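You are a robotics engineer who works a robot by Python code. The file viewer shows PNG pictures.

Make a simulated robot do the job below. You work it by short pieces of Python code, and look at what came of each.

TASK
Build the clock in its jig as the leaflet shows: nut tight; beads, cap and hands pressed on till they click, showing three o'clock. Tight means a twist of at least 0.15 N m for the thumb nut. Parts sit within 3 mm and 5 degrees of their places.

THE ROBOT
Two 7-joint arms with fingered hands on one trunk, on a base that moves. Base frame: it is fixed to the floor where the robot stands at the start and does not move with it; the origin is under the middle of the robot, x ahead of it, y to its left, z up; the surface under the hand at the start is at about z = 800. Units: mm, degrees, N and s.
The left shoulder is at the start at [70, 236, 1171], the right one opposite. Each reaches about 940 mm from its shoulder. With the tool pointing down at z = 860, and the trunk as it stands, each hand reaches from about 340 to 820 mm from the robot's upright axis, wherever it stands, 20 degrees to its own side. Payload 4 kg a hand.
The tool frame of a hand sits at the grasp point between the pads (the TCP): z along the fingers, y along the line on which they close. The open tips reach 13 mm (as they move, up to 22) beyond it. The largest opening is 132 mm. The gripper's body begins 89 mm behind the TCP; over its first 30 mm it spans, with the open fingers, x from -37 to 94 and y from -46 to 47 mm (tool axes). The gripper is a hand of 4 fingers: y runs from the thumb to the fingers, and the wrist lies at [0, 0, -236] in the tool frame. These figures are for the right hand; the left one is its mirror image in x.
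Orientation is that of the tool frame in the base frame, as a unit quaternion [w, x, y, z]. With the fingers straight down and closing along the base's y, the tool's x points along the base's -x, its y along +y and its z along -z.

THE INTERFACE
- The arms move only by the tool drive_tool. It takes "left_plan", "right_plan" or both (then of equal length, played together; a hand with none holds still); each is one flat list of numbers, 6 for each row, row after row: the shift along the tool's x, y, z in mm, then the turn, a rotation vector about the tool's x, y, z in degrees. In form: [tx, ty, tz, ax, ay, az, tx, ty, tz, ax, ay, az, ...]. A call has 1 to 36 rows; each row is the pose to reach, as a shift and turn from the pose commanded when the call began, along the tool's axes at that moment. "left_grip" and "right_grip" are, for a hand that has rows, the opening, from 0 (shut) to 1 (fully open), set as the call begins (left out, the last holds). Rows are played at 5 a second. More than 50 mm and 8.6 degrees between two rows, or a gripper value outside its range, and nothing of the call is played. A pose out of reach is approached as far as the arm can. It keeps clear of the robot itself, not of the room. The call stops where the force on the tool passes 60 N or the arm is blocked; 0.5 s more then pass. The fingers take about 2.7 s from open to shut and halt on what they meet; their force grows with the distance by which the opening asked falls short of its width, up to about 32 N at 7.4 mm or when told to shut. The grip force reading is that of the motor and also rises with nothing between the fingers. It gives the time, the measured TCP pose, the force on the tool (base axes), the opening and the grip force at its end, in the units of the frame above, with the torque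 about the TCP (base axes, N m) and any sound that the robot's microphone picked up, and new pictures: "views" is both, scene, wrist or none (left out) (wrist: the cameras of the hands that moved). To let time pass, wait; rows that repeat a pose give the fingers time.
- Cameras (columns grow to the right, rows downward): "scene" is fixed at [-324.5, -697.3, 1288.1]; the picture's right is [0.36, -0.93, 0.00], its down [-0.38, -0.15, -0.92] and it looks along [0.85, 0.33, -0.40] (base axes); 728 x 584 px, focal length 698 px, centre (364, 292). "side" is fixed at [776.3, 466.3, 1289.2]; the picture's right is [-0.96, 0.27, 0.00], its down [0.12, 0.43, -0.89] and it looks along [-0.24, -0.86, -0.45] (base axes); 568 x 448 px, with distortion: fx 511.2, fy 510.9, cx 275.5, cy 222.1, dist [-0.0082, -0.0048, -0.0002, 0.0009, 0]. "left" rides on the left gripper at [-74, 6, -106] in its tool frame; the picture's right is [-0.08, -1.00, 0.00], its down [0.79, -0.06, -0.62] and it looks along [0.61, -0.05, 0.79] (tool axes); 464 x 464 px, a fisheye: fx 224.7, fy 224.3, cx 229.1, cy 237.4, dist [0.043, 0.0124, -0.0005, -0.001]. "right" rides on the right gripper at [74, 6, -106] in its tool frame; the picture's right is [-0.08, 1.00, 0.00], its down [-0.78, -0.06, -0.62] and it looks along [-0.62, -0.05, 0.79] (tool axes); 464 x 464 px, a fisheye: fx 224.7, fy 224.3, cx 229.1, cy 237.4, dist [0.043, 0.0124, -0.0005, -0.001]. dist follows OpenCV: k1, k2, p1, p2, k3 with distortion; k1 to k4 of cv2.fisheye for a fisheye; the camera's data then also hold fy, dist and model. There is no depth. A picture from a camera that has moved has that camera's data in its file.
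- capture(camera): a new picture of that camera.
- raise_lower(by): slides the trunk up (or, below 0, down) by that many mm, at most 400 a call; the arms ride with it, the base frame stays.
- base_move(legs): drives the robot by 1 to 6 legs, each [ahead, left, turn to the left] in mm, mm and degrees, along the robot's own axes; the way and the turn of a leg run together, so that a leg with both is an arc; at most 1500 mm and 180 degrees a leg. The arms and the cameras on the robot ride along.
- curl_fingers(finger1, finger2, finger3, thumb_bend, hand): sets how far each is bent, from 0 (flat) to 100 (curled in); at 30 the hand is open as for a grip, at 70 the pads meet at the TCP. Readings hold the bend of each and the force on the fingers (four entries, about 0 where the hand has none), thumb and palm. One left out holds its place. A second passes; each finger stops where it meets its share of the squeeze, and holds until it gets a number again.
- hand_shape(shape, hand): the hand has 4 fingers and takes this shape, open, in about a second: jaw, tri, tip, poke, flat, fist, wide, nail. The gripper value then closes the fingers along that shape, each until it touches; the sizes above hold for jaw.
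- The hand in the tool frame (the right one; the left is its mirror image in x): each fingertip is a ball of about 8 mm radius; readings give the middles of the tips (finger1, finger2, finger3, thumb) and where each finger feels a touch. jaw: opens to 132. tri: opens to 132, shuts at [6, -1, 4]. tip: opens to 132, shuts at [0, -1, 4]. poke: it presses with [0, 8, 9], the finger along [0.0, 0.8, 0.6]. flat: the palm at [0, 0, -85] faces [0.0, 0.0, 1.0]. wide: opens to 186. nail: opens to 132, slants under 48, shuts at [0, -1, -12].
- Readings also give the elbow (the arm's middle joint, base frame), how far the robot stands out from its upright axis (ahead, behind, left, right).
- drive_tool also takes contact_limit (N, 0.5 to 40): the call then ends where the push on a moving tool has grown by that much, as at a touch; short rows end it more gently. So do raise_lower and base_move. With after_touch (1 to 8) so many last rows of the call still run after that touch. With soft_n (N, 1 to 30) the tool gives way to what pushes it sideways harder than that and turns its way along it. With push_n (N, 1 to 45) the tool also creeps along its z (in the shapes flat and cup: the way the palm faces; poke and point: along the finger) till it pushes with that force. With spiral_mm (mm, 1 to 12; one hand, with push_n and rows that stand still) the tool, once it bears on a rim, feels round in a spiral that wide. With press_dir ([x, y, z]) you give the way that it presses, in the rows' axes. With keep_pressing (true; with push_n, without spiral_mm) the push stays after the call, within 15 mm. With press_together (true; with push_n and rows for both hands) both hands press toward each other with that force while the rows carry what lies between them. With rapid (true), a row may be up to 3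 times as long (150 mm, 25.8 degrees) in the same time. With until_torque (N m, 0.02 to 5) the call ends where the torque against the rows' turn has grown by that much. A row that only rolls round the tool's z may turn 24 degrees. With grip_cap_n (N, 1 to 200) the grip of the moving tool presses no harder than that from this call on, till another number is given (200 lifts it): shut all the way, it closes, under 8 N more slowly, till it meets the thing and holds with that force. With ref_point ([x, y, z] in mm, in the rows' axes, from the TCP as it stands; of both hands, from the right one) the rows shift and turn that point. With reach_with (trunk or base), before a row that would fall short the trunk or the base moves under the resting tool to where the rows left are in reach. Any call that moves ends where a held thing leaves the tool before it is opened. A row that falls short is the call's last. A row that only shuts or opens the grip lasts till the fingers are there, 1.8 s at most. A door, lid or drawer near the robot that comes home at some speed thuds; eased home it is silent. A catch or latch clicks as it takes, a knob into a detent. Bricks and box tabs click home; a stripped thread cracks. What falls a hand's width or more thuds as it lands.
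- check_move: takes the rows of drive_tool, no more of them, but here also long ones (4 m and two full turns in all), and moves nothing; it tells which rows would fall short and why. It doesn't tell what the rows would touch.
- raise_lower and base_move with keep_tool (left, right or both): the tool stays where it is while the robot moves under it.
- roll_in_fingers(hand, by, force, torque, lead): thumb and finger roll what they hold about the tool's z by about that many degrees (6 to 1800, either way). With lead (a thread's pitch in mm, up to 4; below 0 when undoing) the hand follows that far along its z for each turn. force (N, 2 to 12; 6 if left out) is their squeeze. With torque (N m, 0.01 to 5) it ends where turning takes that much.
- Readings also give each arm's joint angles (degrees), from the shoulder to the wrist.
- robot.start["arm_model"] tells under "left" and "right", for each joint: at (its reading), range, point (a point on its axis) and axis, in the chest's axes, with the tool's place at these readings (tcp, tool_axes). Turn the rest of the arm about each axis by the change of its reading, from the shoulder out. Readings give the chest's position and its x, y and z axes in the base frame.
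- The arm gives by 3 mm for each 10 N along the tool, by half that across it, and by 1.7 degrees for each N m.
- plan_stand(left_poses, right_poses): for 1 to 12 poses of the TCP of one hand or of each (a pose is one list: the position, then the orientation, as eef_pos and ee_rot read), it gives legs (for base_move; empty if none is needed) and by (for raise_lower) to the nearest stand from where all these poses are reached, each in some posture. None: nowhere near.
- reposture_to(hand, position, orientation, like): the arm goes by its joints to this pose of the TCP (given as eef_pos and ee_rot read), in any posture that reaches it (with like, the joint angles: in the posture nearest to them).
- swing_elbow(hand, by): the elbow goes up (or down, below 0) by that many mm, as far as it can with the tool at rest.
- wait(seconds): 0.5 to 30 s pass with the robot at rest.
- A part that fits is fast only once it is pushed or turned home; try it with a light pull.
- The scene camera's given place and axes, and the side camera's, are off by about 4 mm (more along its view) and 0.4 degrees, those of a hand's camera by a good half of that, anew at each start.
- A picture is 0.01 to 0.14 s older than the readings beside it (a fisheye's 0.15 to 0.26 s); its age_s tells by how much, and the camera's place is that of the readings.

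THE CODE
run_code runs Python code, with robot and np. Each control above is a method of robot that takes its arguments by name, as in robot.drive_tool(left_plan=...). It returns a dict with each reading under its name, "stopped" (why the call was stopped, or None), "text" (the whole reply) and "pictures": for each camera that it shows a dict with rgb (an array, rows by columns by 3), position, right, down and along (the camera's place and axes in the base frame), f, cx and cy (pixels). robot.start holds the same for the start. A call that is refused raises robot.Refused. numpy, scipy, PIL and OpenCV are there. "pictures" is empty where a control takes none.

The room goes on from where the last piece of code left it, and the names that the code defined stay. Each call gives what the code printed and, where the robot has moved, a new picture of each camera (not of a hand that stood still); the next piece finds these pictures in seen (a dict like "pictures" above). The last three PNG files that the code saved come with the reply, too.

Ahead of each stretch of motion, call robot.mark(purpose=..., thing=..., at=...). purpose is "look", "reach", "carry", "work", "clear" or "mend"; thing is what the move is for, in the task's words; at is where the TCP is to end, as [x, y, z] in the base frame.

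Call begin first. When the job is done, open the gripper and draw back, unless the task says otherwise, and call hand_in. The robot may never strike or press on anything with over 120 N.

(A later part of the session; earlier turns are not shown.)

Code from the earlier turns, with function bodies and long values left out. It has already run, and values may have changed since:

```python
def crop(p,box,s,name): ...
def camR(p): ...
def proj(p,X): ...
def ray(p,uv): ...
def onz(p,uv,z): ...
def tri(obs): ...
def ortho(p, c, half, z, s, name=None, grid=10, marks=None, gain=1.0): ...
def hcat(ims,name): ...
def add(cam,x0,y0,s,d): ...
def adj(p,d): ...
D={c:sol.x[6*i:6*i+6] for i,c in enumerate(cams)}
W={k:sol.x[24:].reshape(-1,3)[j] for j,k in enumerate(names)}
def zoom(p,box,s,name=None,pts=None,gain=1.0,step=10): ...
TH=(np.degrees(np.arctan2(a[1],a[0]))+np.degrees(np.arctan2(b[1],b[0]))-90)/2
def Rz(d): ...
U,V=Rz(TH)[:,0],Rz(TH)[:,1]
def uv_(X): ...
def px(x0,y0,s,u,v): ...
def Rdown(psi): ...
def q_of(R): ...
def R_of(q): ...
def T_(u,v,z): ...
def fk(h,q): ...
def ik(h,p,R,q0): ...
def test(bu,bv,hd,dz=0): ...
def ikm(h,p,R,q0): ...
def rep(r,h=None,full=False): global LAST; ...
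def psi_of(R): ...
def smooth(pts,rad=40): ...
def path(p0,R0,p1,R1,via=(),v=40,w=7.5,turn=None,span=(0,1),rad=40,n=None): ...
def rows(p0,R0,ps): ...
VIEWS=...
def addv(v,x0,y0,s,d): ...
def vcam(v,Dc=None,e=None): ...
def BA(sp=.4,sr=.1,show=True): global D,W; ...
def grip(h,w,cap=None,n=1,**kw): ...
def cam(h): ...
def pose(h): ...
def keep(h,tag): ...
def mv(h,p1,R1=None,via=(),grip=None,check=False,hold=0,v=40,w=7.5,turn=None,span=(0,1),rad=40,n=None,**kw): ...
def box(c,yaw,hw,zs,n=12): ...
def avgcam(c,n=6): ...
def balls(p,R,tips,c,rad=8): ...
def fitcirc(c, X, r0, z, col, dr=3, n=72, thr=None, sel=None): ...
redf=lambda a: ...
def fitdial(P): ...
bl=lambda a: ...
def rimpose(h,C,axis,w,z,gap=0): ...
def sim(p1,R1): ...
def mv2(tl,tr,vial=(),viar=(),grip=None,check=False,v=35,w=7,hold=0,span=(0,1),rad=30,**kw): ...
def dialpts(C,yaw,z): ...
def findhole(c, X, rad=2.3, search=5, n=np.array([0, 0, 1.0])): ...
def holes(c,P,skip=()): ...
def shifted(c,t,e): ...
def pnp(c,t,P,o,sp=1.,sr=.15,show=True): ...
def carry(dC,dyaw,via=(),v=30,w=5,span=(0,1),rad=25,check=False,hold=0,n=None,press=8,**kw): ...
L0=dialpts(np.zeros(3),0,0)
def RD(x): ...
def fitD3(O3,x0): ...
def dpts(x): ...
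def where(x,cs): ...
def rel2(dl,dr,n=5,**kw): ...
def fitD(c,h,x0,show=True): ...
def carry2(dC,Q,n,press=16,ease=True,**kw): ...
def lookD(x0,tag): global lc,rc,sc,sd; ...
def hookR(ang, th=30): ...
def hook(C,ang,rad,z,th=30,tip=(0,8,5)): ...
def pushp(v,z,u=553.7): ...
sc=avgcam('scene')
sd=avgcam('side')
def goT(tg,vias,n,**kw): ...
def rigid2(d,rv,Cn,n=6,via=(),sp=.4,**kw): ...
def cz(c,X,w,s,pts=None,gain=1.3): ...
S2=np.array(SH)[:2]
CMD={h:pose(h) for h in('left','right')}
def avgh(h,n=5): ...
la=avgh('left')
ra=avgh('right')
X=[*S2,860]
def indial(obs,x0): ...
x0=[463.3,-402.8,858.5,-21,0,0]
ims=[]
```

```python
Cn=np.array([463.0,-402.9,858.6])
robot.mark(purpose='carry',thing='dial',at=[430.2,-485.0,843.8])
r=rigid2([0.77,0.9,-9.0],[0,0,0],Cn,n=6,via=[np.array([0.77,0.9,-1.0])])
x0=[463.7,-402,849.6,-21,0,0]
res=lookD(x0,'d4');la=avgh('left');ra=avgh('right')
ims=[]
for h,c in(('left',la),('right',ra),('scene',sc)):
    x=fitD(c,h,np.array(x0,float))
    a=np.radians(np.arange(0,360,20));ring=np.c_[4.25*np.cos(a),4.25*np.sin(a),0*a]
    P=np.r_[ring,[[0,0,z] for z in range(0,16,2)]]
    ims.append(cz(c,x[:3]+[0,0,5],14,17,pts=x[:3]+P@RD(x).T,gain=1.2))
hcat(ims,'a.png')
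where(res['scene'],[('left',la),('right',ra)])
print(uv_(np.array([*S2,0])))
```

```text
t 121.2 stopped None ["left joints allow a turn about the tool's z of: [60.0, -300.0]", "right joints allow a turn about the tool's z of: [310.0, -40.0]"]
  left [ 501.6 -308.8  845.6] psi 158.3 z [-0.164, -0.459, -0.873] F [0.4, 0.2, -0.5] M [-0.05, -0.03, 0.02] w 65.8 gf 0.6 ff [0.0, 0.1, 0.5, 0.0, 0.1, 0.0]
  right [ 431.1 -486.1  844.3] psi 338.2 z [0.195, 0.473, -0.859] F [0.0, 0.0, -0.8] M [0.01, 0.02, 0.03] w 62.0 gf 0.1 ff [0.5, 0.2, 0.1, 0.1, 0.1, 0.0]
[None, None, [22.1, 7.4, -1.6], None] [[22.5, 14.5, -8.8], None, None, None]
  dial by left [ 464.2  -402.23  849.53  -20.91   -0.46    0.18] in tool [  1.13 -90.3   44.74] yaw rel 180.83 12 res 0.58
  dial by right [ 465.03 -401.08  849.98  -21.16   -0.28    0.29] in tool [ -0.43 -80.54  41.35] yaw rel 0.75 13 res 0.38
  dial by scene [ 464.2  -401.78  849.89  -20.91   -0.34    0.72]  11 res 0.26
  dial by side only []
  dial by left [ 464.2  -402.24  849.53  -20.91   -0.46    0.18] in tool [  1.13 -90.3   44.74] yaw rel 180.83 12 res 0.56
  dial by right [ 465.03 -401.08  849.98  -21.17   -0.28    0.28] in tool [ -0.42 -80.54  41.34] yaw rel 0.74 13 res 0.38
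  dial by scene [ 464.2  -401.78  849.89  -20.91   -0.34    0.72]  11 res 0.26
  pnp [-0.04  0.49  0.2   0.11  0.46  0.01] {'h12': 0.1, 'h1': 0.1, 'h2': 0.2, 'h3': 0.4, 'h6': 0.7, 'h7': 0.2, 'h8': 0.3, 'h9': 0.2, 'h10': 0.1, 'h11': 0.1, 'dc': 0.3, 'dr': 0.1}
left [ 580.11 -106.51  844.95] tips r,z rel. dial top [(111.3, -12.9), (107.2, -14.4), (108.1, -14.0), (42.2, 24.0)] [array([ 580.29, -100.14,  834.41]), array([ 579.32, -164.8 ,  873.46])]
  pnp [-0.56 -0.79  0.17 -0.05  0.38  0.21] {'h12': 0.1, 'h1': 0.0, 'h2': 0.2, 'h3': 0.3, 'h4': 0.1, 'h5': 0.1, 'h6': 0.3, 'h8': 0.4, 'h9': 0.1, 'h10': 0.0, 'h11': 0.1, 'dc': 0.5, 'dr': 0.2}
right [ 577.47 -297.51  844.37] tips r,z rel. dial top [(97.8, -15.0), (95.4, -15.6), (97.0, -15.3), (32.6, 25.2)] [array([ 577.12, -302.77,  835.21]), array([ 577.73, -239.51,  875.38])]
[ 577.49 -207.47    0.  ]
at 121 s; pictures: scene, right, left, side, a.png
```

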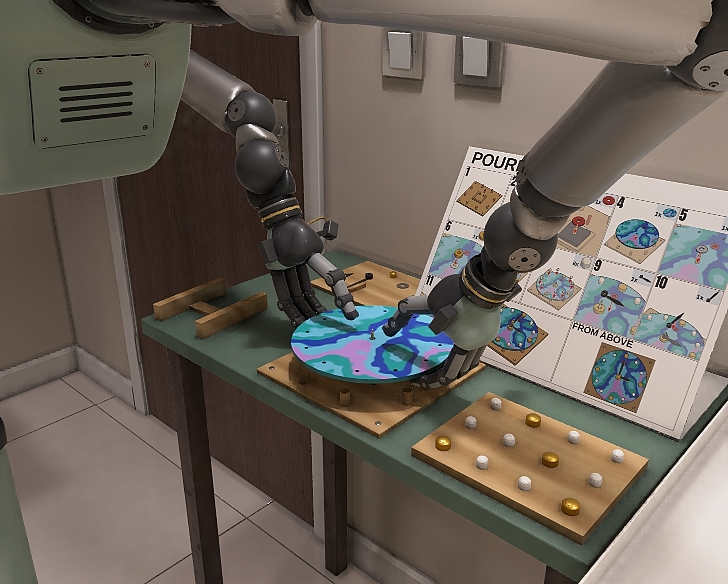

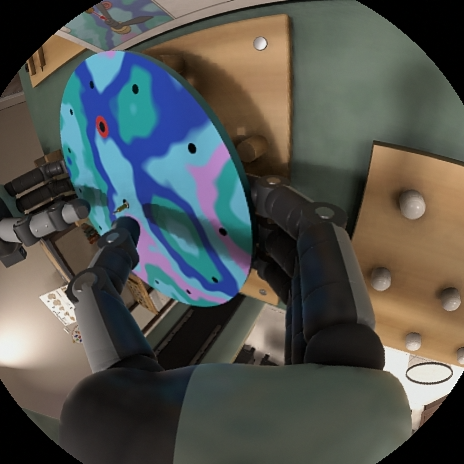

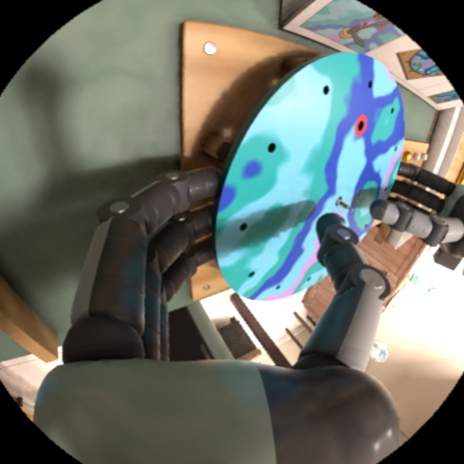

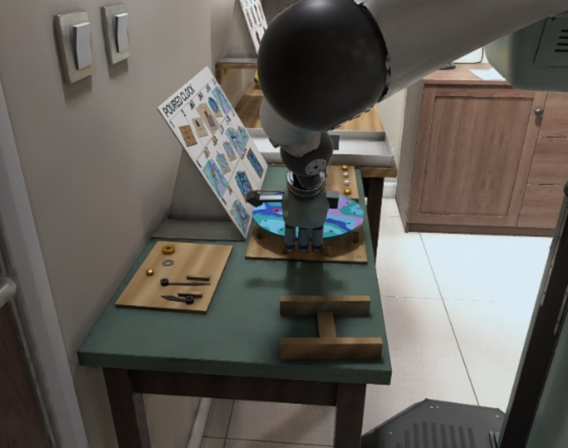

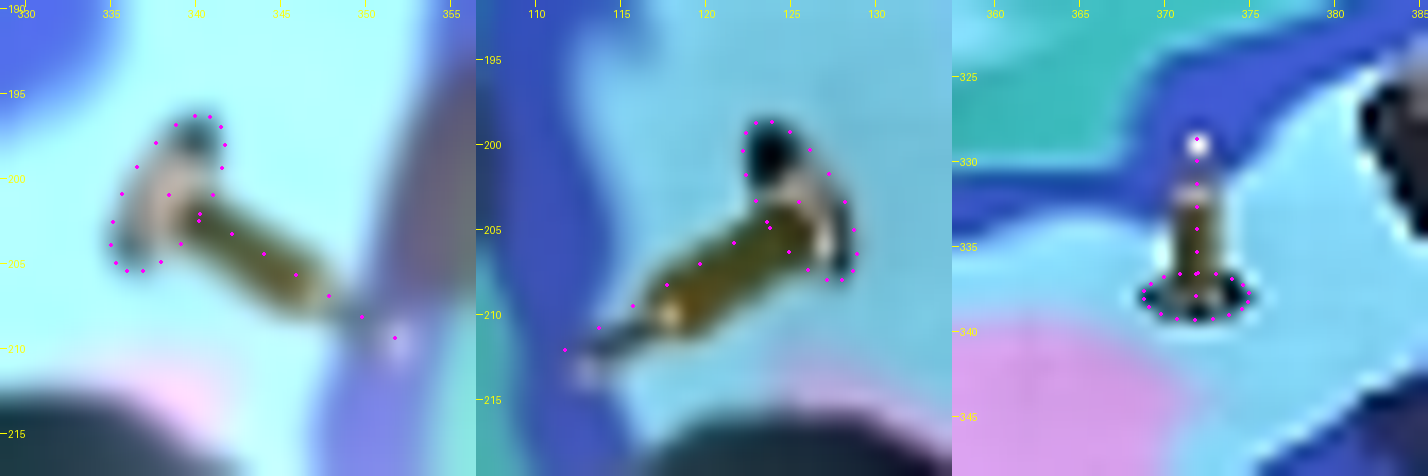

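```python
indial([('left',la,(351.8,209.6)),('right',ra,(113.1,213.1)),('scene',sc,(372.0,329.0))],x0)
xs=res['scene']
posts=np.array([[*(S2+102*Rz(TH+22.5+45*k)[:2,0]),825] for k in range(8)])
ims=[]
for h,c in(('left',la),('right',ra)):
    p,R=pose(h);P=dpts(xs);c2,e=pnp(c,p,P,holes(c,P),sp=1.5)
    a=np.radians(np.arange(0,360,30));ring=np.c_[6*np.cos(a),6*np.sin(a),0*a]
    pts=np.concatenate([q+ring for q in posts])
    ims.append(cz(c2,posts[1 if h=='left' else 6],55,6.5,pts=pts,gain=2.2))
hcat(ims,'a.png')
hcat([cz(sd,[*(S2+100*V[:2]),825],40,10,pts=np.concatenate([q+ring for q in posts]),gain=2),cz(sc,[*(S2-100*V[:2]),825],50,8,pts=np.concatenate([q+ring for q in posts]),gain=2)],'b.png')
```

```text
dial by left [ 464.2  -402.24  849.53  -20.91   -0.46    0.18] in tool [  1.13 -90.3   44.74] yaw rel 180.83 12 res 0.56
  dial by right [ 465.03 -401.08  849.98  -21.17   -0.28    0.28] in tool [ -0.42 -80.54  41.34] yaw rel 0.74 13 res 0.38
  dial by scene [ 464.2  -401.78  849.89  -20.91   -0.34    0.72]  11 res 0.26
in dial [-0.72 -0.89 13.78] res [0.18, 0.23, 0.26] world offset [-0.81 -0.49 13.8 ]
  pnp [-0.04  0.49  0.2   0.11  0.46  0.01] {'h12': 0.1, 'h1': 0.1, 'h2': 0.2, 'h3': 0.4, 'h6': 0.7, 'h7': 0.2, 'h8': 0.3, 'h9': 0.2, 'h10': 0.1, 'h11': 0.1, 'dc': 0.3, 'dr': 0.1}
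  pnp [-0.56 -0.79  0.17 -0.05  0.38  0.21] {'h12': 0.1, 'h1': 0.0, 'h2': 0.2, 'h3': 0.3, 'h4': 0.1, 'h5': 0.1, 'h6': 0.3, 'h8': 0.4, 'h9': 0.1, 'h10': 0.0, 'h11': 0.1, 'dc': 0.5, 'dr': 0.2}
at 121 s; pictures: a.png, b.png
```

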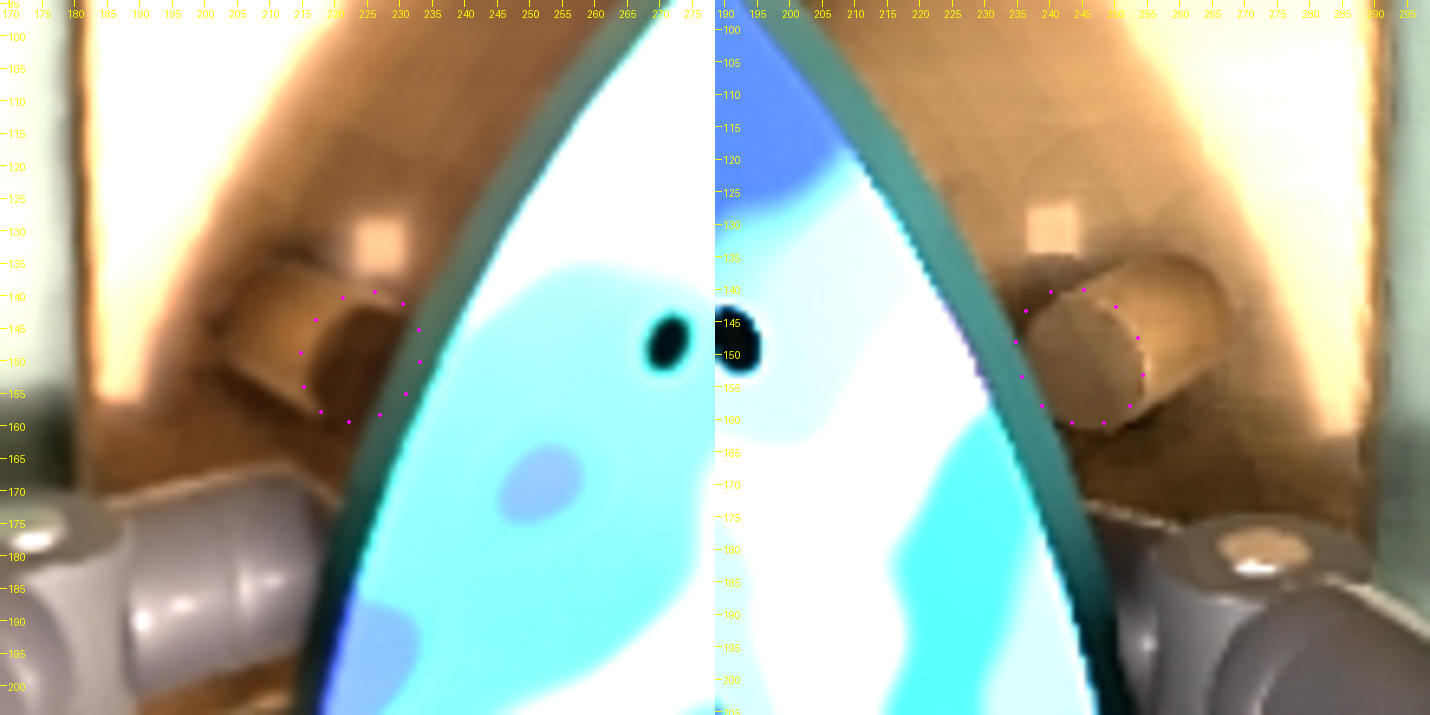

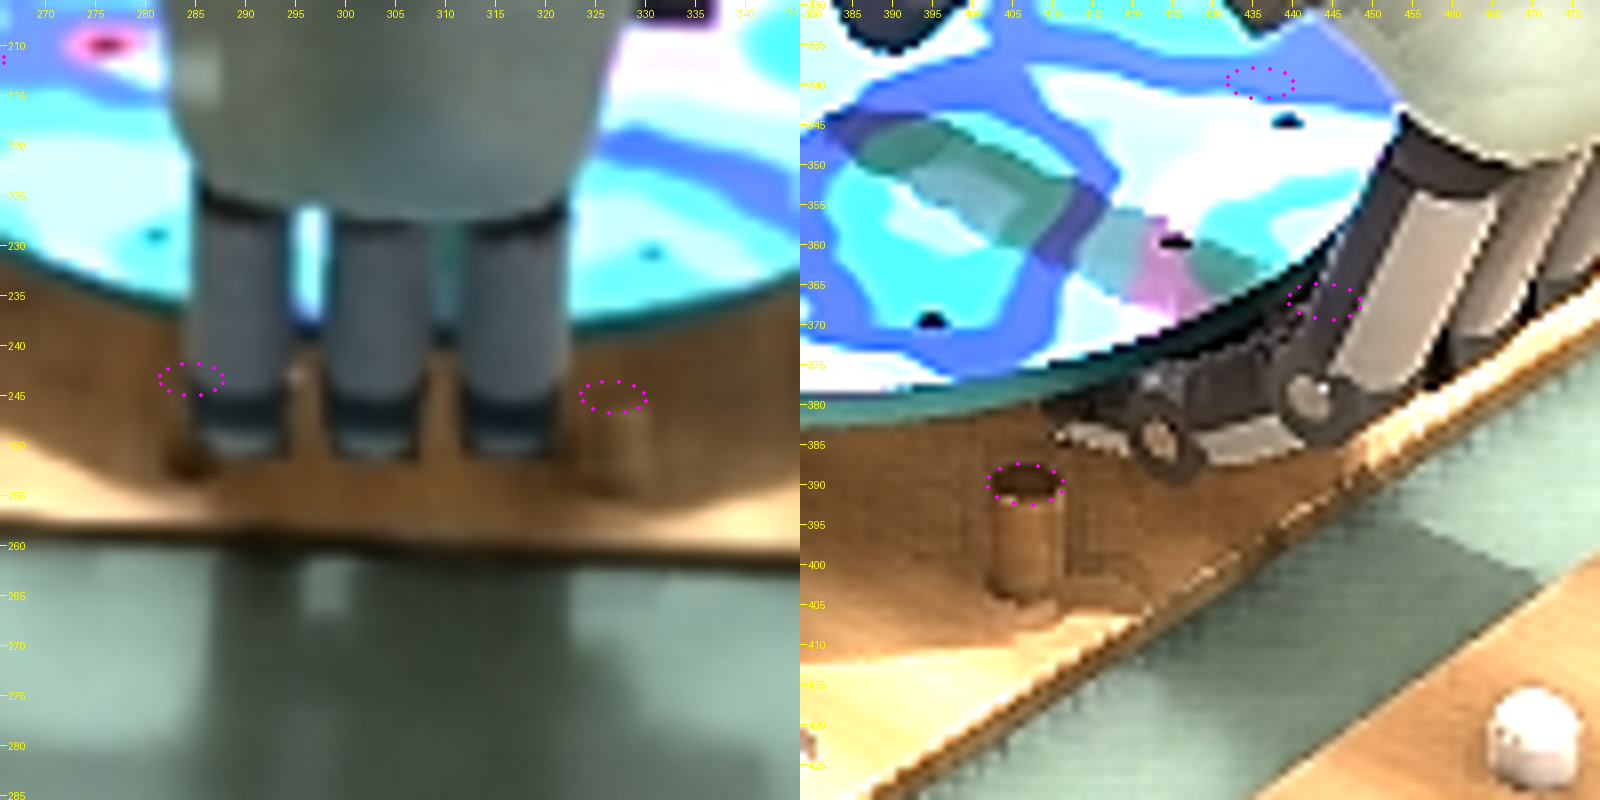

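```python
def both(dl,dr,n=6,**kw):
    a={};new={}
    for h,d in(('left',dl),('right',dr)):
        p,R=CMD[h];d=[np.array(x,float) for x in d]
        ps=path(p,R,p+d[-1],R,[p+x for x in d[:-1]],rad=1.,n=n);a[h+'_plan']=rows(p,R,ps);new[h]=ps[-1]
    r=rep(robot.drive_tool(**a,**kw));CMD.update(new);print(r.get('left_touch'),r.get('right_touch'))
    if r['stopped']:CMD.update({h:pose(h) for h in('left','right')})
    return r
U3=np.r_[U[:2],0];V3=np.r_[V[:2],0];K3=np.array([0,0,1.])
cl=-1.3*U3-.7*V3;cr=0.05*U3-.7*V3
robot.mark(purpose='carry',thing='dial',at=[430.5,-486.5,834.5])
r=both([cl-.3*K3,cl-10*K3],[cr-.3*K3,cr-10*K3],n=9,contact_limit=4)
x0=[463.6,-402.3,839.9,-20.7,0,0]
res=lookD(x0,'d5');la=avgh('left');ra=avgh('right')
def showc(x0,w=16,s=15):
    ims=[]
    for h,c in(('left',la),('right',ra),('scene',sc)):
        x=fitD(c,h,np.array(x0,float))
        if x is None:x=np.array(x0,float)
        a=np.radians(np.arange(0,360,20));ring=np.c_[4.25*np.cos(a),4.25*np.sin(a),0*a]
        P=np.r_[ring,[[0,0,z] for z in range(0,26,2)]]
        ims.append(cz(c,x[:3]+[0,0,10],w,s,pts=x[:3]+P@RD(x).T,gain=1.2))
    hcat(ims,'a.png')
showc(x0)
```

```text
t 123.5 stopped None ["left joints allow a turn about the tool's z of: [60.0, -300.0]", "right joints allow a turn about the tool's z of: [320.0, -40.0]"]
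  left [ 499.8 -307.6  835.7] psi 158.4 z [-0.164, -0.458, -0.874] F [-1.1, 0.8, 0.2] M [-0.03, 0.02, 0.02] w 65.8 gf 1.1 ff [0.0, 0.8, 0.0, 0.0, 0.1, 0.1]
  right [ 429.2 -486.   833.4] psi 338.2 z [0.195, 0.473, -0.859] F [-0.8, -0.1, -0.6] M [0.03, -0.01, 0.03] w 62.7 gf 0.2 ff [0.2, 0.5, 0.1, 0.0, 0.0, 0.0]
[None, [0.3, 6.8, -3.8], None, None] [None, [-0.1, 17.0, -11.9], None, None]
  dial by left [ 462.16 -404.18  840.52  -20.37    0.02    0.09] in tool [  0.06 -92.35  45.35] yaw rel 181.39 12 res 0.41
  dial by right [ 462.28 -401.75  840.45  -20.44    0.13    0.48] in tool [ -1.45 -79.94  40.26] yaw rel 1.39 13 res 0.42
  dial by scene [ 463.46 -402.57  839.89  -20.28    0.14    0.32]  11 res 3.02
  dial by side only []
  dial by left [ 462.17 -404.18  840.52  -20.36    0.02    0.08] in tool [  0.06 -92.34  45.35] yaw rel 181.39 12 res 0.38
  dial by right [ 462.28 -401.75  840.45  -20.44    0.13    0.48] in tool [ -1.45 -79.94  40.26] yaw rel 1.39 13 res 0.42
  dial by scene [ 463.46 -402.57  839.89  -20.28    0.14    0.32]  11 res 3.02
at 124 s; pictures: scene, right, left, side, a.png
```

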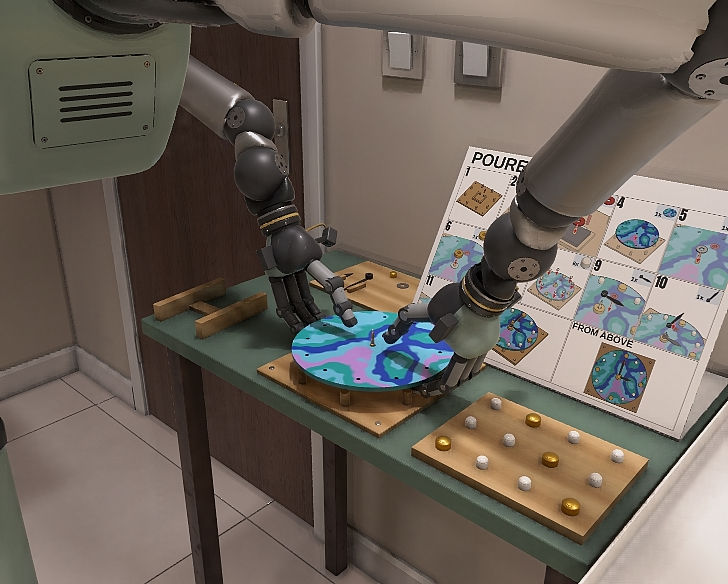

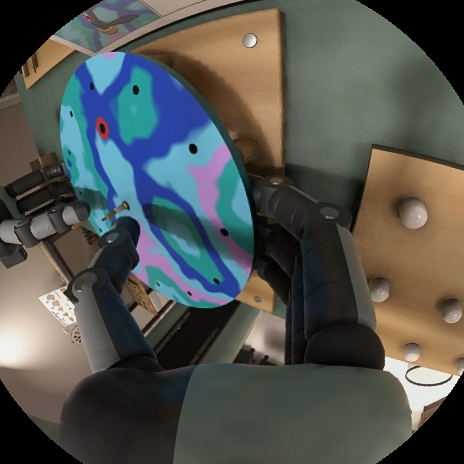

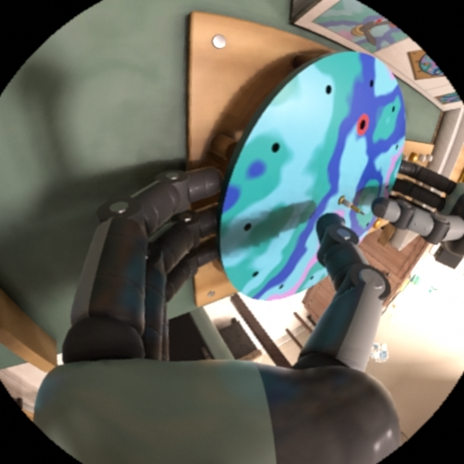

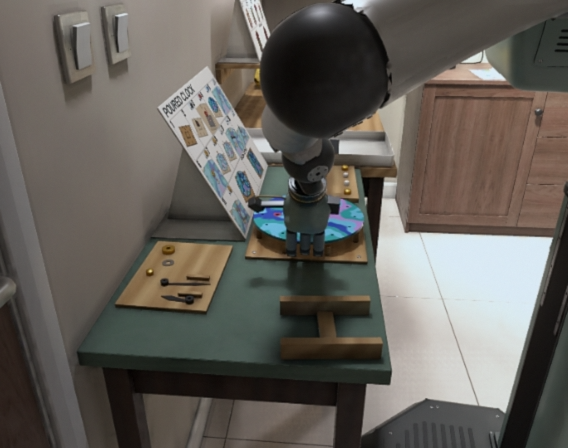

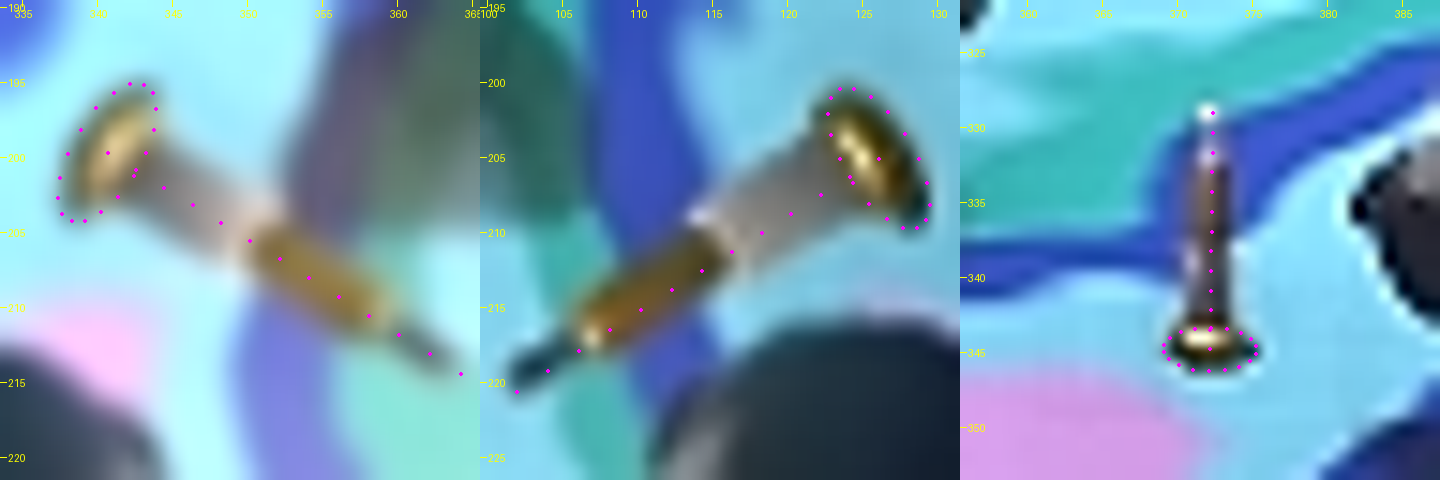

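```python
cl=.4*U3+.2*V3;cr=-.6*U3+.2*V3
robot.mark(purpose='carry',thing='dial',at=[429.3,-486.,825.])
r=both([cl-.5*K3,cl-9.5*K3],[cr-.5*K3,cr-9.5*K3],n=8,contact_limit=3)
x0=[463.5,-402.2,831.5,-20.8,0,0]
res=lookD(x0,'d6');la=avgh('left');ra=avgh('right')
pin=[521.3,-424.1,831.5]
hcat([cz(c,pin,14,17,gain=1.2) for c in(la,ra,sd)],'a.png')
```

```text
t 125.6 stopped None ["left joints allow a turn about the tool's z of: [70.0, -300.0]", "right joints allow a turn about the tool's z of: [320.0, -40.0]"]
  left [ 500.7 -307.4  825.5] psi 158.4 z [-0.164, -0.458, -0.874] F [0.1, -0.2, -0.8] M [0.01, 0.0, 0.0] w 65.8 gf 0.1 ff [0.1, 0.0, 0.1, 0.1, 0.1, 0.0]
  right [ 429.3 -485.1  824.3] psi 338.2 z [0.195, 0.473, -0.859] F [0.0, 0.1, -0.4] M [-0.01, 0.01, 0.0] w 62.7 gf 0.0 ff [0.0, 0.1, 0.2, 0.0, 0.1, 0.0]
None None
  dial by left [ 462.16 -404.45  830.99  -20.6    -0.04   -0.17] in tool [  0.97 -92.27  44.35] yaw rel 181.13 11 res 1.04
  dial by right [ 461.11 -401.21  830.98  -20.67   -0.01    0.31] in tool [ -0.87 -80.97  40.02] yaw rel 1.15 12 res 0.35
  dial by scene [ 462.64 -402.11  831.75  -20.54    0.02    0.2 ]  9 res 0.13
  dial by side only []
at 126 s; pictures: scene, right, left, side, a.png
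```

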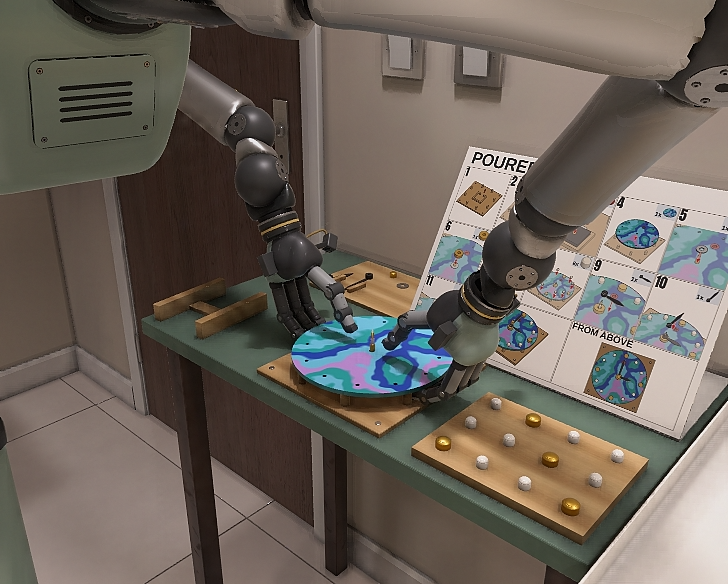

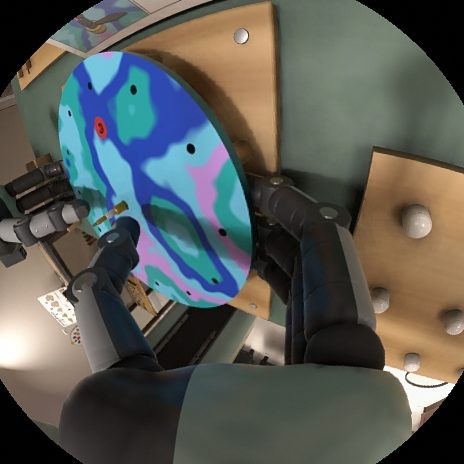

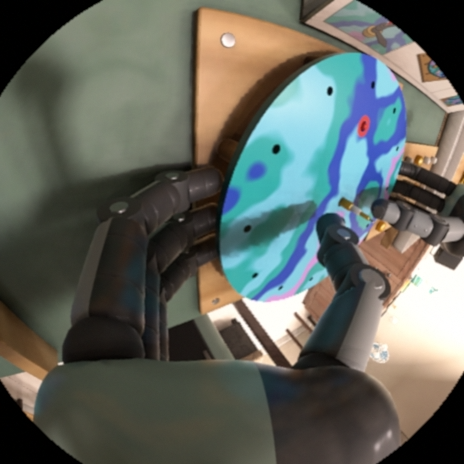

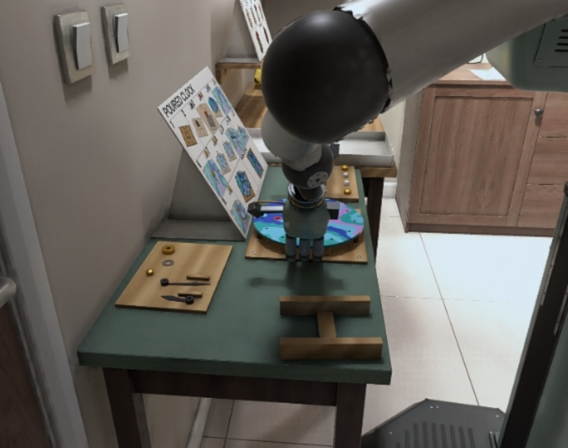

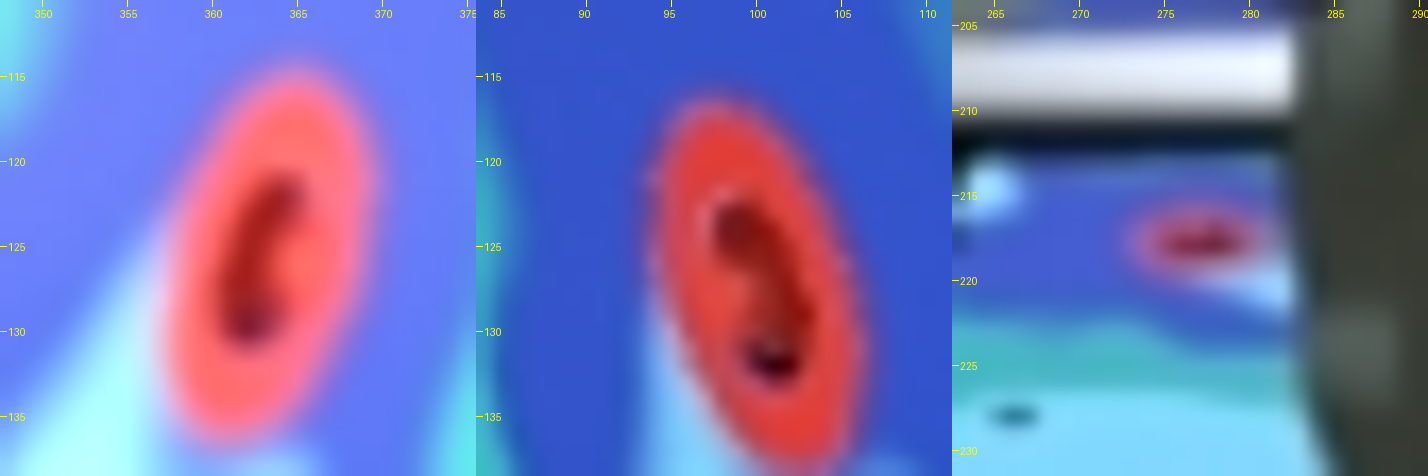

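```python
zoom(sc,(400,340,520,440),9,'a.png',gain=1.6)
for k in W: print(k,np.round(W[k],1),uv_(np.array(W[k])) if len(W[k])==3 else '')
where(res['scene'],[('left',la),('right',ra)])
```

```text
dc [538.2 -98.  832.7] [537.27 102.81 832.66]
dr [598.6 -84.4 832.8] [588.71 137.34 832.78]
h12 [627.8 -78.  832.5] [613.65 153.81 832.54]
h1 [ 625.8 -125.6  832.5] [628.96 108.67 832.46]
h2 [ 600.4 -165.8  832.6] [619.79  62.06 832.63]
h3 [ 558.4 -187.9  832.6] [588.59  26.34 832.61]
h4 [ 510.5 -186.2  832.5] [543.29  10.53 832.48]
h5 [ 470.5 -160.3  832.5] [496.68  20.3  832.53]
h6 [ 448.6 -118.1  832.7] [461.    51.71 832.71]
h7 [450.4 -70.8 832.7] [445.56  96.54 832.72]
h8 [475.9 -30.2 832.9] [454.73 143.59 832.93]
h9 [517.7  -8.3 832.9] [485.85 179.09 832.87]
h10 [565.4 -10.4 832.7] [531.09 194.34 832.7 ]
h11 [605.7 -35.8 832.7] [577.77 185.19 832.71]
tmp [ 704.5 -190.   805.4] [725.57  77.07 805.37]
tmm [ 622.4 -383.2  806.1] [ 718.71 -132.75  806.06]
tpp [ 842.8 -249.3  805.7] [876.    71.65 805.7 ]
red [ 676.7 -341.6  808.8] [754.4  -74.4  808.79]
steel [ 748.6 -350.9  807.2] [824.82 -57.11 807.22]
cap [ 782.4 -321.4  810.8] [845.66 -17.33 810.85]
mhub [ 760.2 -283.3  814.1] [811.21  10.15 814.09]
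hhub [ 726.4 -219.7  813.8] [756.69  57.29 813.82]
stip [ 819.7 -184.8  855.4] [831.18 123.53 855.4 ]
sbase [ 820.4 -184.3  814.9] [831.6  124.16 814.88]
mtip [ 685.8 -260.7  806.9] [733.67   4.41 806.88]
htip [ 770.  -249.2  807. ] [808.07  45.5  807.03]
spp [ 590.1 -345.7  806.6] [ 675.15 -109.45  806.63]
smp [ 408.2 -275.3  806.6] [ 480.04 -109.46  806.55]
smm [ 337.9 -457.7  807. ] [ 480.3  -304.91  807.02]
spm [ 519.6 -527.8  806.7] [ 675.09 -304.65  806.67]
jpp [ 609.3 -336.6  805.6] [689.72 -94.06 805.6 ]
jmp [ 399.5 -256.4  805.8] [465.12 -94.96 805.82]
jmm [ 318.2 -466.5  806.2] [ 465.12 -320.24  806.19]
jpm [ 527.9 -547.1  806. ] [ 689.74 -319.72  805.95]
b00 [ 316.7 -544.1  814.8] [ 491.73 -393.18  814.85]
b01 [ 298.3 -593.   815.5] [ 492.19 -445.36  815.54]
b02 [ 279.9 -641.8  815.7] [ 492.67 -497.52  815.71]
b03 [ 261.5 -690.2  815.2] [ 493.   -549.32  815.16]
b10 [ 367.8 -563.6  815.9] [ 546.45 -392.89  815.91]
b11 [ 349.6 -612.4  815.8] [ 547.07 -444.98  815.8 ]
b12 [ 331.3 -661.   815. ] [ 547.54 -496.84  815.  ]
b13 [ 312.9 -709.9  815.9] [ 548.01 -549.11  815.87]
b20 [ 419.3 -583.2  815.7] [ 601.5  -392.54  815.74]
b21 [ 401.  -631.7  815.1] [ 601.98 -444.43  815.1 ]
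b22 [ 382.4 -680.6  815.9] [ 602.26 -496.67  815.92]
b23 [ 364.2 -729.3  816. ] [ 602.84 -548.7   815.98]
nut [ 743.5 -392.7  813.9] [835.13 -97.92 813.9 ]
pin [ 521.3 -424.1  832.5] [ 639.24 -207.36  832.52]
p0 [ 565.5 -399.4  824.9] [ 671.55 -168.4   824.89]
p1 [ 533.8 -327.9  824.8] [ 616.18 -113.2   824.83]
p2 [ 460.8 -300.   825.6] [ 538.01 -113.44  825.58]
p3 [ 390.2 -331.7  825. ] [ 483.58 -168.51  824.99]
p4 [ 361.9 -404.5  825.5] [ 483.46 -246.6   825.46]
p5 [ 393.4 -475.5  825.2] [ 538.5  -301.45  825.25]
p6 [ 465.5 -503.8  825.4] [ 615.91 -301.83  825.38]
p7 [ 537.5 -472.1  825.2] [ 671.64 -246.27  825.18]
fmm [ 417.3 -422.7  813.9] [ 541.76 -243.6   813.87]
fmp [ 443.1 -354.6  814.7] [ 541.22 -170.81  814.7 ]
fpm [ 483.6 -448.7  815.1] [ 612.9  -243.95  815.08]
kmp [ 302.7 -510.9  809.4] [ 466.71 -367.22  809.41]
kpp [ 451.8 -567.2  810.4] [ 626.1  -365.94  810.42]
kmm [ 229.9 -705.8  810.3] [ 469.16 -575.29  810.35]
kpm [ 378.2 -762.4  810.1] [ 627.88 -574.52  810.15]
mmp [ 803.7 -149.9  813.1] [803.62 150.25 813.14]
mmm [ 784.4 -200.6  813.8] [803.9   96.   813.83]
mpm [ 834.8 -219.5  813.5] [857.78  96.55 813.45]
mpp [ 853.9 -168.1  813.8] [857.03 151.43 813.79]
sh [ 463.5 -402.   864.3] [ 577.35 -207.63  864.34]
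  pnp [0.35 2.38 0.6  0.06 0.31 0.06] {'h12': 0.0, 'h1': 0.2, 'h2': 0.1, 'h6': 0.5, 'h7': 0.1, 'h8': 0.3, 'h9': 0.2, 'h10': 0.1, 'h11': 0.1, 'dc': 1.0, 'dr': 0.6}
left [ 578.54 -105.86  825.65] tips r,z rel. dial top [(112.6, -15.1), (106.8, -14.9), (108.8, -14.2), (43.9, 22.4)] [array([ 578.2 , -101.33,  816.71]), array([ 577.72, -164.2 ,  854.08])]
  pnp [ 1.74 -0.96  0.68  0.04 -0.09  0.12] {'h12': 0.1, 'h1': 0.0, 'h2': 0.1, 'h3': 0.2, 'h4': 0.1, 'h5': 0.0, 'h6': 0.2, 'h8': 0.1, 'h9': 0.2, 'h10': 0.1, 'h11': 0.1}
right [ 576.63 -298.09  824.72] tips r,z rel. dial top [(97.5, -15.9), (94.2, -16.0), (96.7, -15.9), (32.1, 24.1)] [array([ 577.03, -302.23,  815.85]), array([ 576.75, -240.16,  855.85])]
at 126 s; pictures: a.png
```

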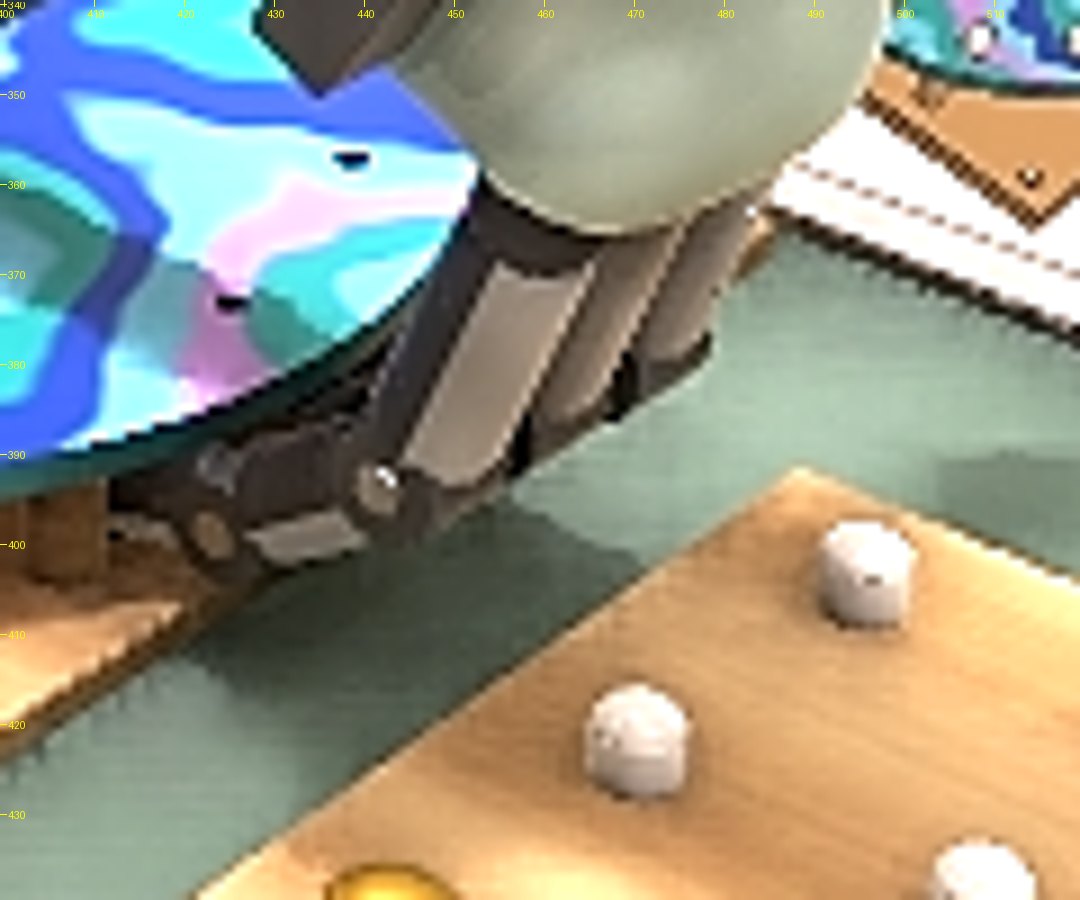

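```python
def onu(c,uv,u):
    d=ray(c,uv);o=c['position'];t=(u-o@U3)/(d@U3);return uv_(o+t*d)
print(onu(sc,(441.5,393.5),545),onu(sc,(423,399),545),onu(sc,(411,397.5),553))
print(robot.start['arm_model']['left'])
```

```text
[ 545.   -350.23  837.6 ] [ 545.   -322.79  817.95] [ 553.   -297.57  805.57]
{'at': [138.15, 3.59, -107.51, 83.45, -83.66, 49.07, -105.03], 'range': [[-66.0, 170.0], [-23.0, 147.0], [-147.0, 147.0], [2.0, 144.0], [-84.0, 84.0], [-115.0, 115.0], [-172.0, 172.0]], 'point': [[66.9, 164.2, 0.2], [66.9, 237.5, 0.1], [136.0, 244.2, 77.7], [305.8, 229.8, 254.0], [420.3, -27.8, 258.8], [477.8, -12.6, 207.6], [478.0, -12.7, 152.6]], 'axis': [[0.0, -1.0, 0.0017], [-0.7467, 0.0011, 0.6652], [-0.6639, -0.0638, -0.7451], [0.6996, 0.2992, -0.6489], [-0.6294, -0.172, -0.7578], [-0.2591, 0.9659, -0.0041], [-0.0044, 0.003, 1.0]], 'slides': [False, False, False, False, False, False, False], 'tcp': [478.8, -13.3, -28.8], 'tool_axes': [[-1.0, 0.0003, -0.0044], [0.0003, 1.0, -0.003], [0.0044, -0.003, -1.0]]}
at 126 s; pictures: none, as the robot has not moved
```

```python
hcat([cz(ra,W['b20'],24,10,gain=1.6),cz(ra,W['b11'],24,10,gain=1.6),cz(sc,W['b00'],14,17,gain=1.1)],'a.png')
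for k in('b20','b11','b00'):print(k,np.linalg.norm(ra['position']-W[k]),np.linalg.norm(sc['position']-W[k]),ray(ra,proj(ra,W[k])[0]))
zoom(sd,(100,120,280,320),5,'b.png',gain=1.8)
print([k for k in VIEWS])
```

```text
b20 111.93814326073482 890.3489510225071 [-0.5  -0.13 -0.86]
b11 163.74455038627337 829.287428652696 [-0.77 -0.27 -0.59]
b00 187.20327052413865 813.5015011339552 [-0.84  0.13 -0.52]
['scene', 'side', 'left', 'right', 'left_start2', 'right_start2', 'left_mov_pre', 'left_mov_at', 'left_mov_grip', 'left_mov_jig', 'left_mov_in', 'side_mov_in', 'scene_mov_in', 'left_red_pre', 'left_red_low', 'left_red_down', 'left_red_grip', 'left_red_jig', 'left_red_jig2', 'left_red_jig3', 'right_jigtop', 'left_dial_pre', 'right_dial_at', 'left_dial_at', 'right_dial_sq', 'left_dial_sq', 'right_dial_up', 'left_dial_up', 'right_dial_jig', 'left_dial_jig', 'right_dial2', 'left_dial2', 'right_dial3', 'left_dial3', 'right_dial4', 'left_dial4', 'right_dial5', 'left_dial5', 'right_dial6', 'left_dial6', 'right_dial7', 'left_dial7', 'right_dial8', 'left_dial8', 'left_hook0', 'left_hook1', 'right_dial9', 'left_dial9', 'right_dial10', 'left_dial10', 'right_dial11', 'left_dial11', 'right_dial12', 'left_dial12', 'right_dial13', 'left_dial13', 'right_dial14', 'left_dial14', 'right_dial15', 'left_dial15', 'right_dial16', 'left_dial16', 'right_dial17', 'left_dial17', 'right_re1', 'left_re1', 'right_d3', 'left_d3', 'right_d4', 'left_d4', 'right_d5', 'left_d5', 'right_d6', 'left_d6']
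at 126 s; pictures: a.png, b.png
```

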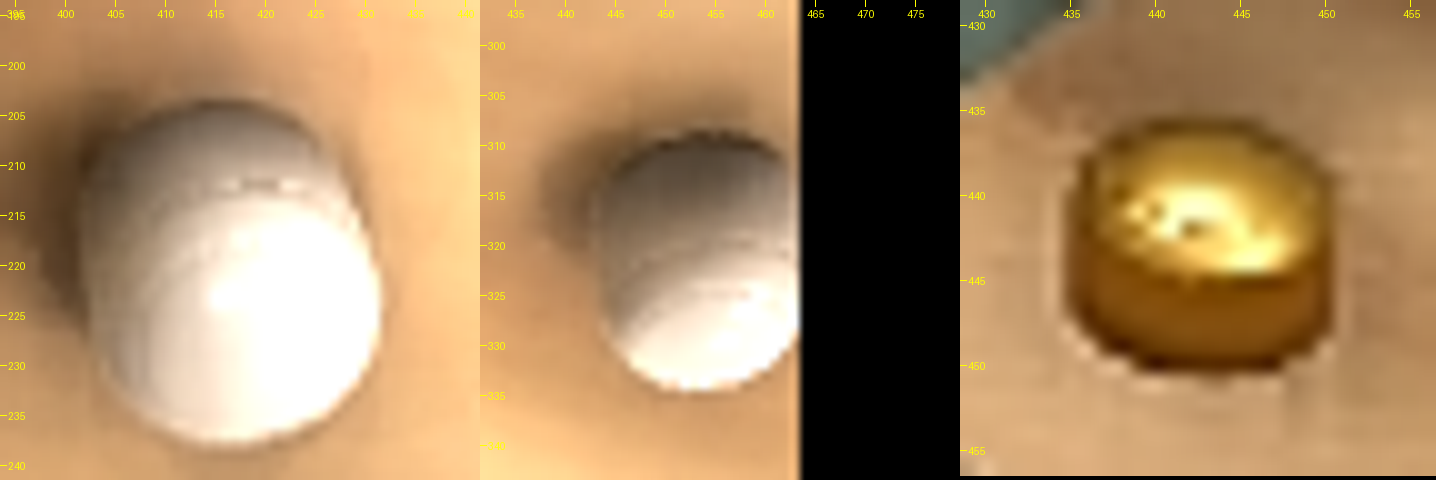

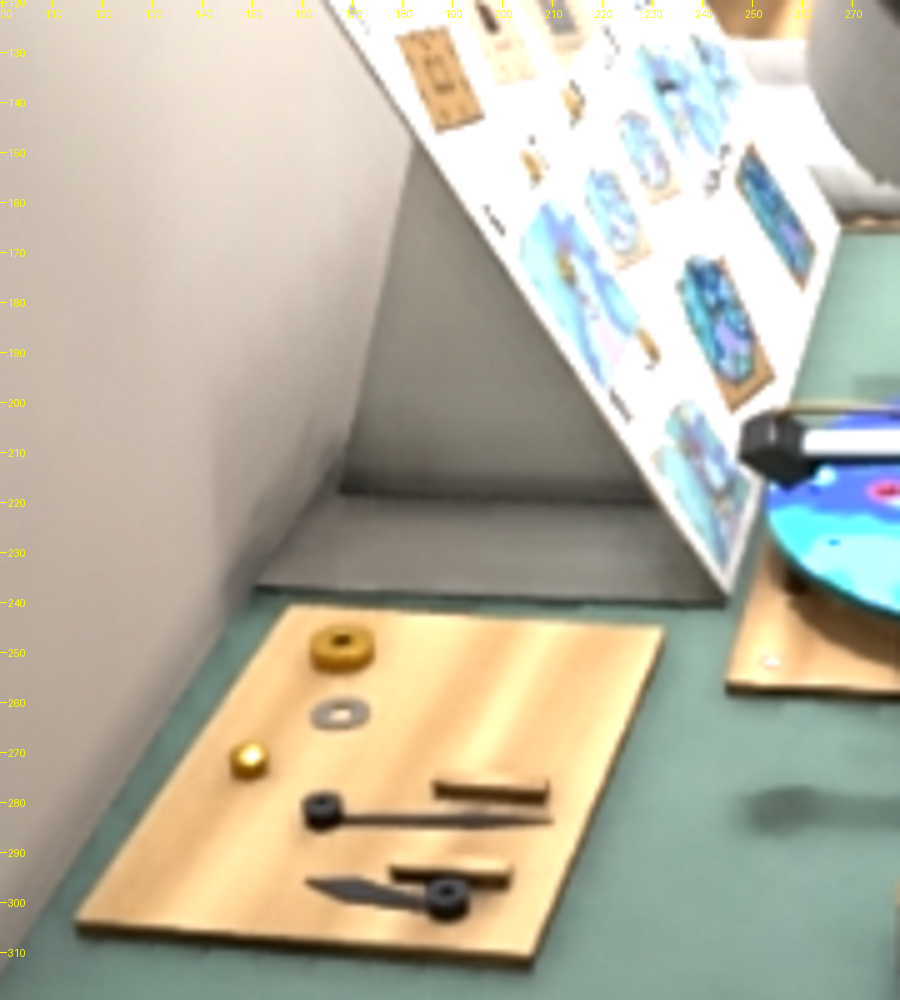

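```python
for nm,uv in dict(g1=(168,218),g2=(229,220),f1=(150.5,237),f2=(244,239.5),e1=(101,311),e2=(143,244),e3=(80,353)).items():
    print(nm,uv_(onz(sd,uv,801)))
zoom(sd,(30,0,230,400),2.5,'a.png',gain=1.3,step=20)
zoom(sc,(230,0,530,330),3,'b.png',gain=1.3,step=20)
v=VIEWS['left_red_low'];c=adj(v['p'],D['left']);print(v['tool'],v['r']['left_fingertips'],v['r']['left_grip_width'])
v2=VIEWS['left_red_grip'];c2=adj(v2['p'],D['left']);print(v2['tool'],v2['r']['left_fingertips'],v2['r']['left_grip_width'],v2['r']['left_finger forces'],v2['r']['left_touch'])
hcat([zoom(c,(0,0,464,464),1.7,gain=1.3,step=50),zoom(c2,(0,0,464,464),1.7,gain=1.3,step=50)],'c.png')
```

```text
g1 [ 878.5  -247.03  801.  ]
g2 [ 745.68 -248.56  801.  ]
f1 [ 889.66 -159.72  801.  ]
f2 [ 701.14 -165.35  801.  ]
e1 [892.15  86.83 801.  ]
e2 [ 895.45 -130.35  801.  ]
e3 [883.21 184.25 801.  ]
(array([ 676.36, -343.2 ,  825.28]), array([[-0.04, -1.  , -0.  ],
       [-1.  ,  0.04,  0.  ],
       [-0.  ,  0.  , -1.  ]])) [[-23.3, 100.6, -8.5], [0.4, 28.0, -10.6], [23.4, 99.9, -10.0], [-0.2, -30.7, -11.1]] 39.6
(array([ 676.23, -343.1 ,  804.78]), array([[-0.04, -1.  , -0.  ],
       [-1.  ,  0.04,  0.  ],
       [-0.  ,  0.  , -1.  ]])) [[-23.1, 94.6, -5.1], [0.0, 18.3, -11.3], [22.7, 98.9, -9.0], [-0.5, -22.8, -13.2]] 23.3 [0.0, 3.7, 2.4, 0.1, 4.9, 0.1] [None, [-1.4, 12.7, -4.8], [22.7, 98.1, -3.9], [-1.2, -18.2, -5.1]]
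at 126 s; pictures: a.png, b.png, c.png
```

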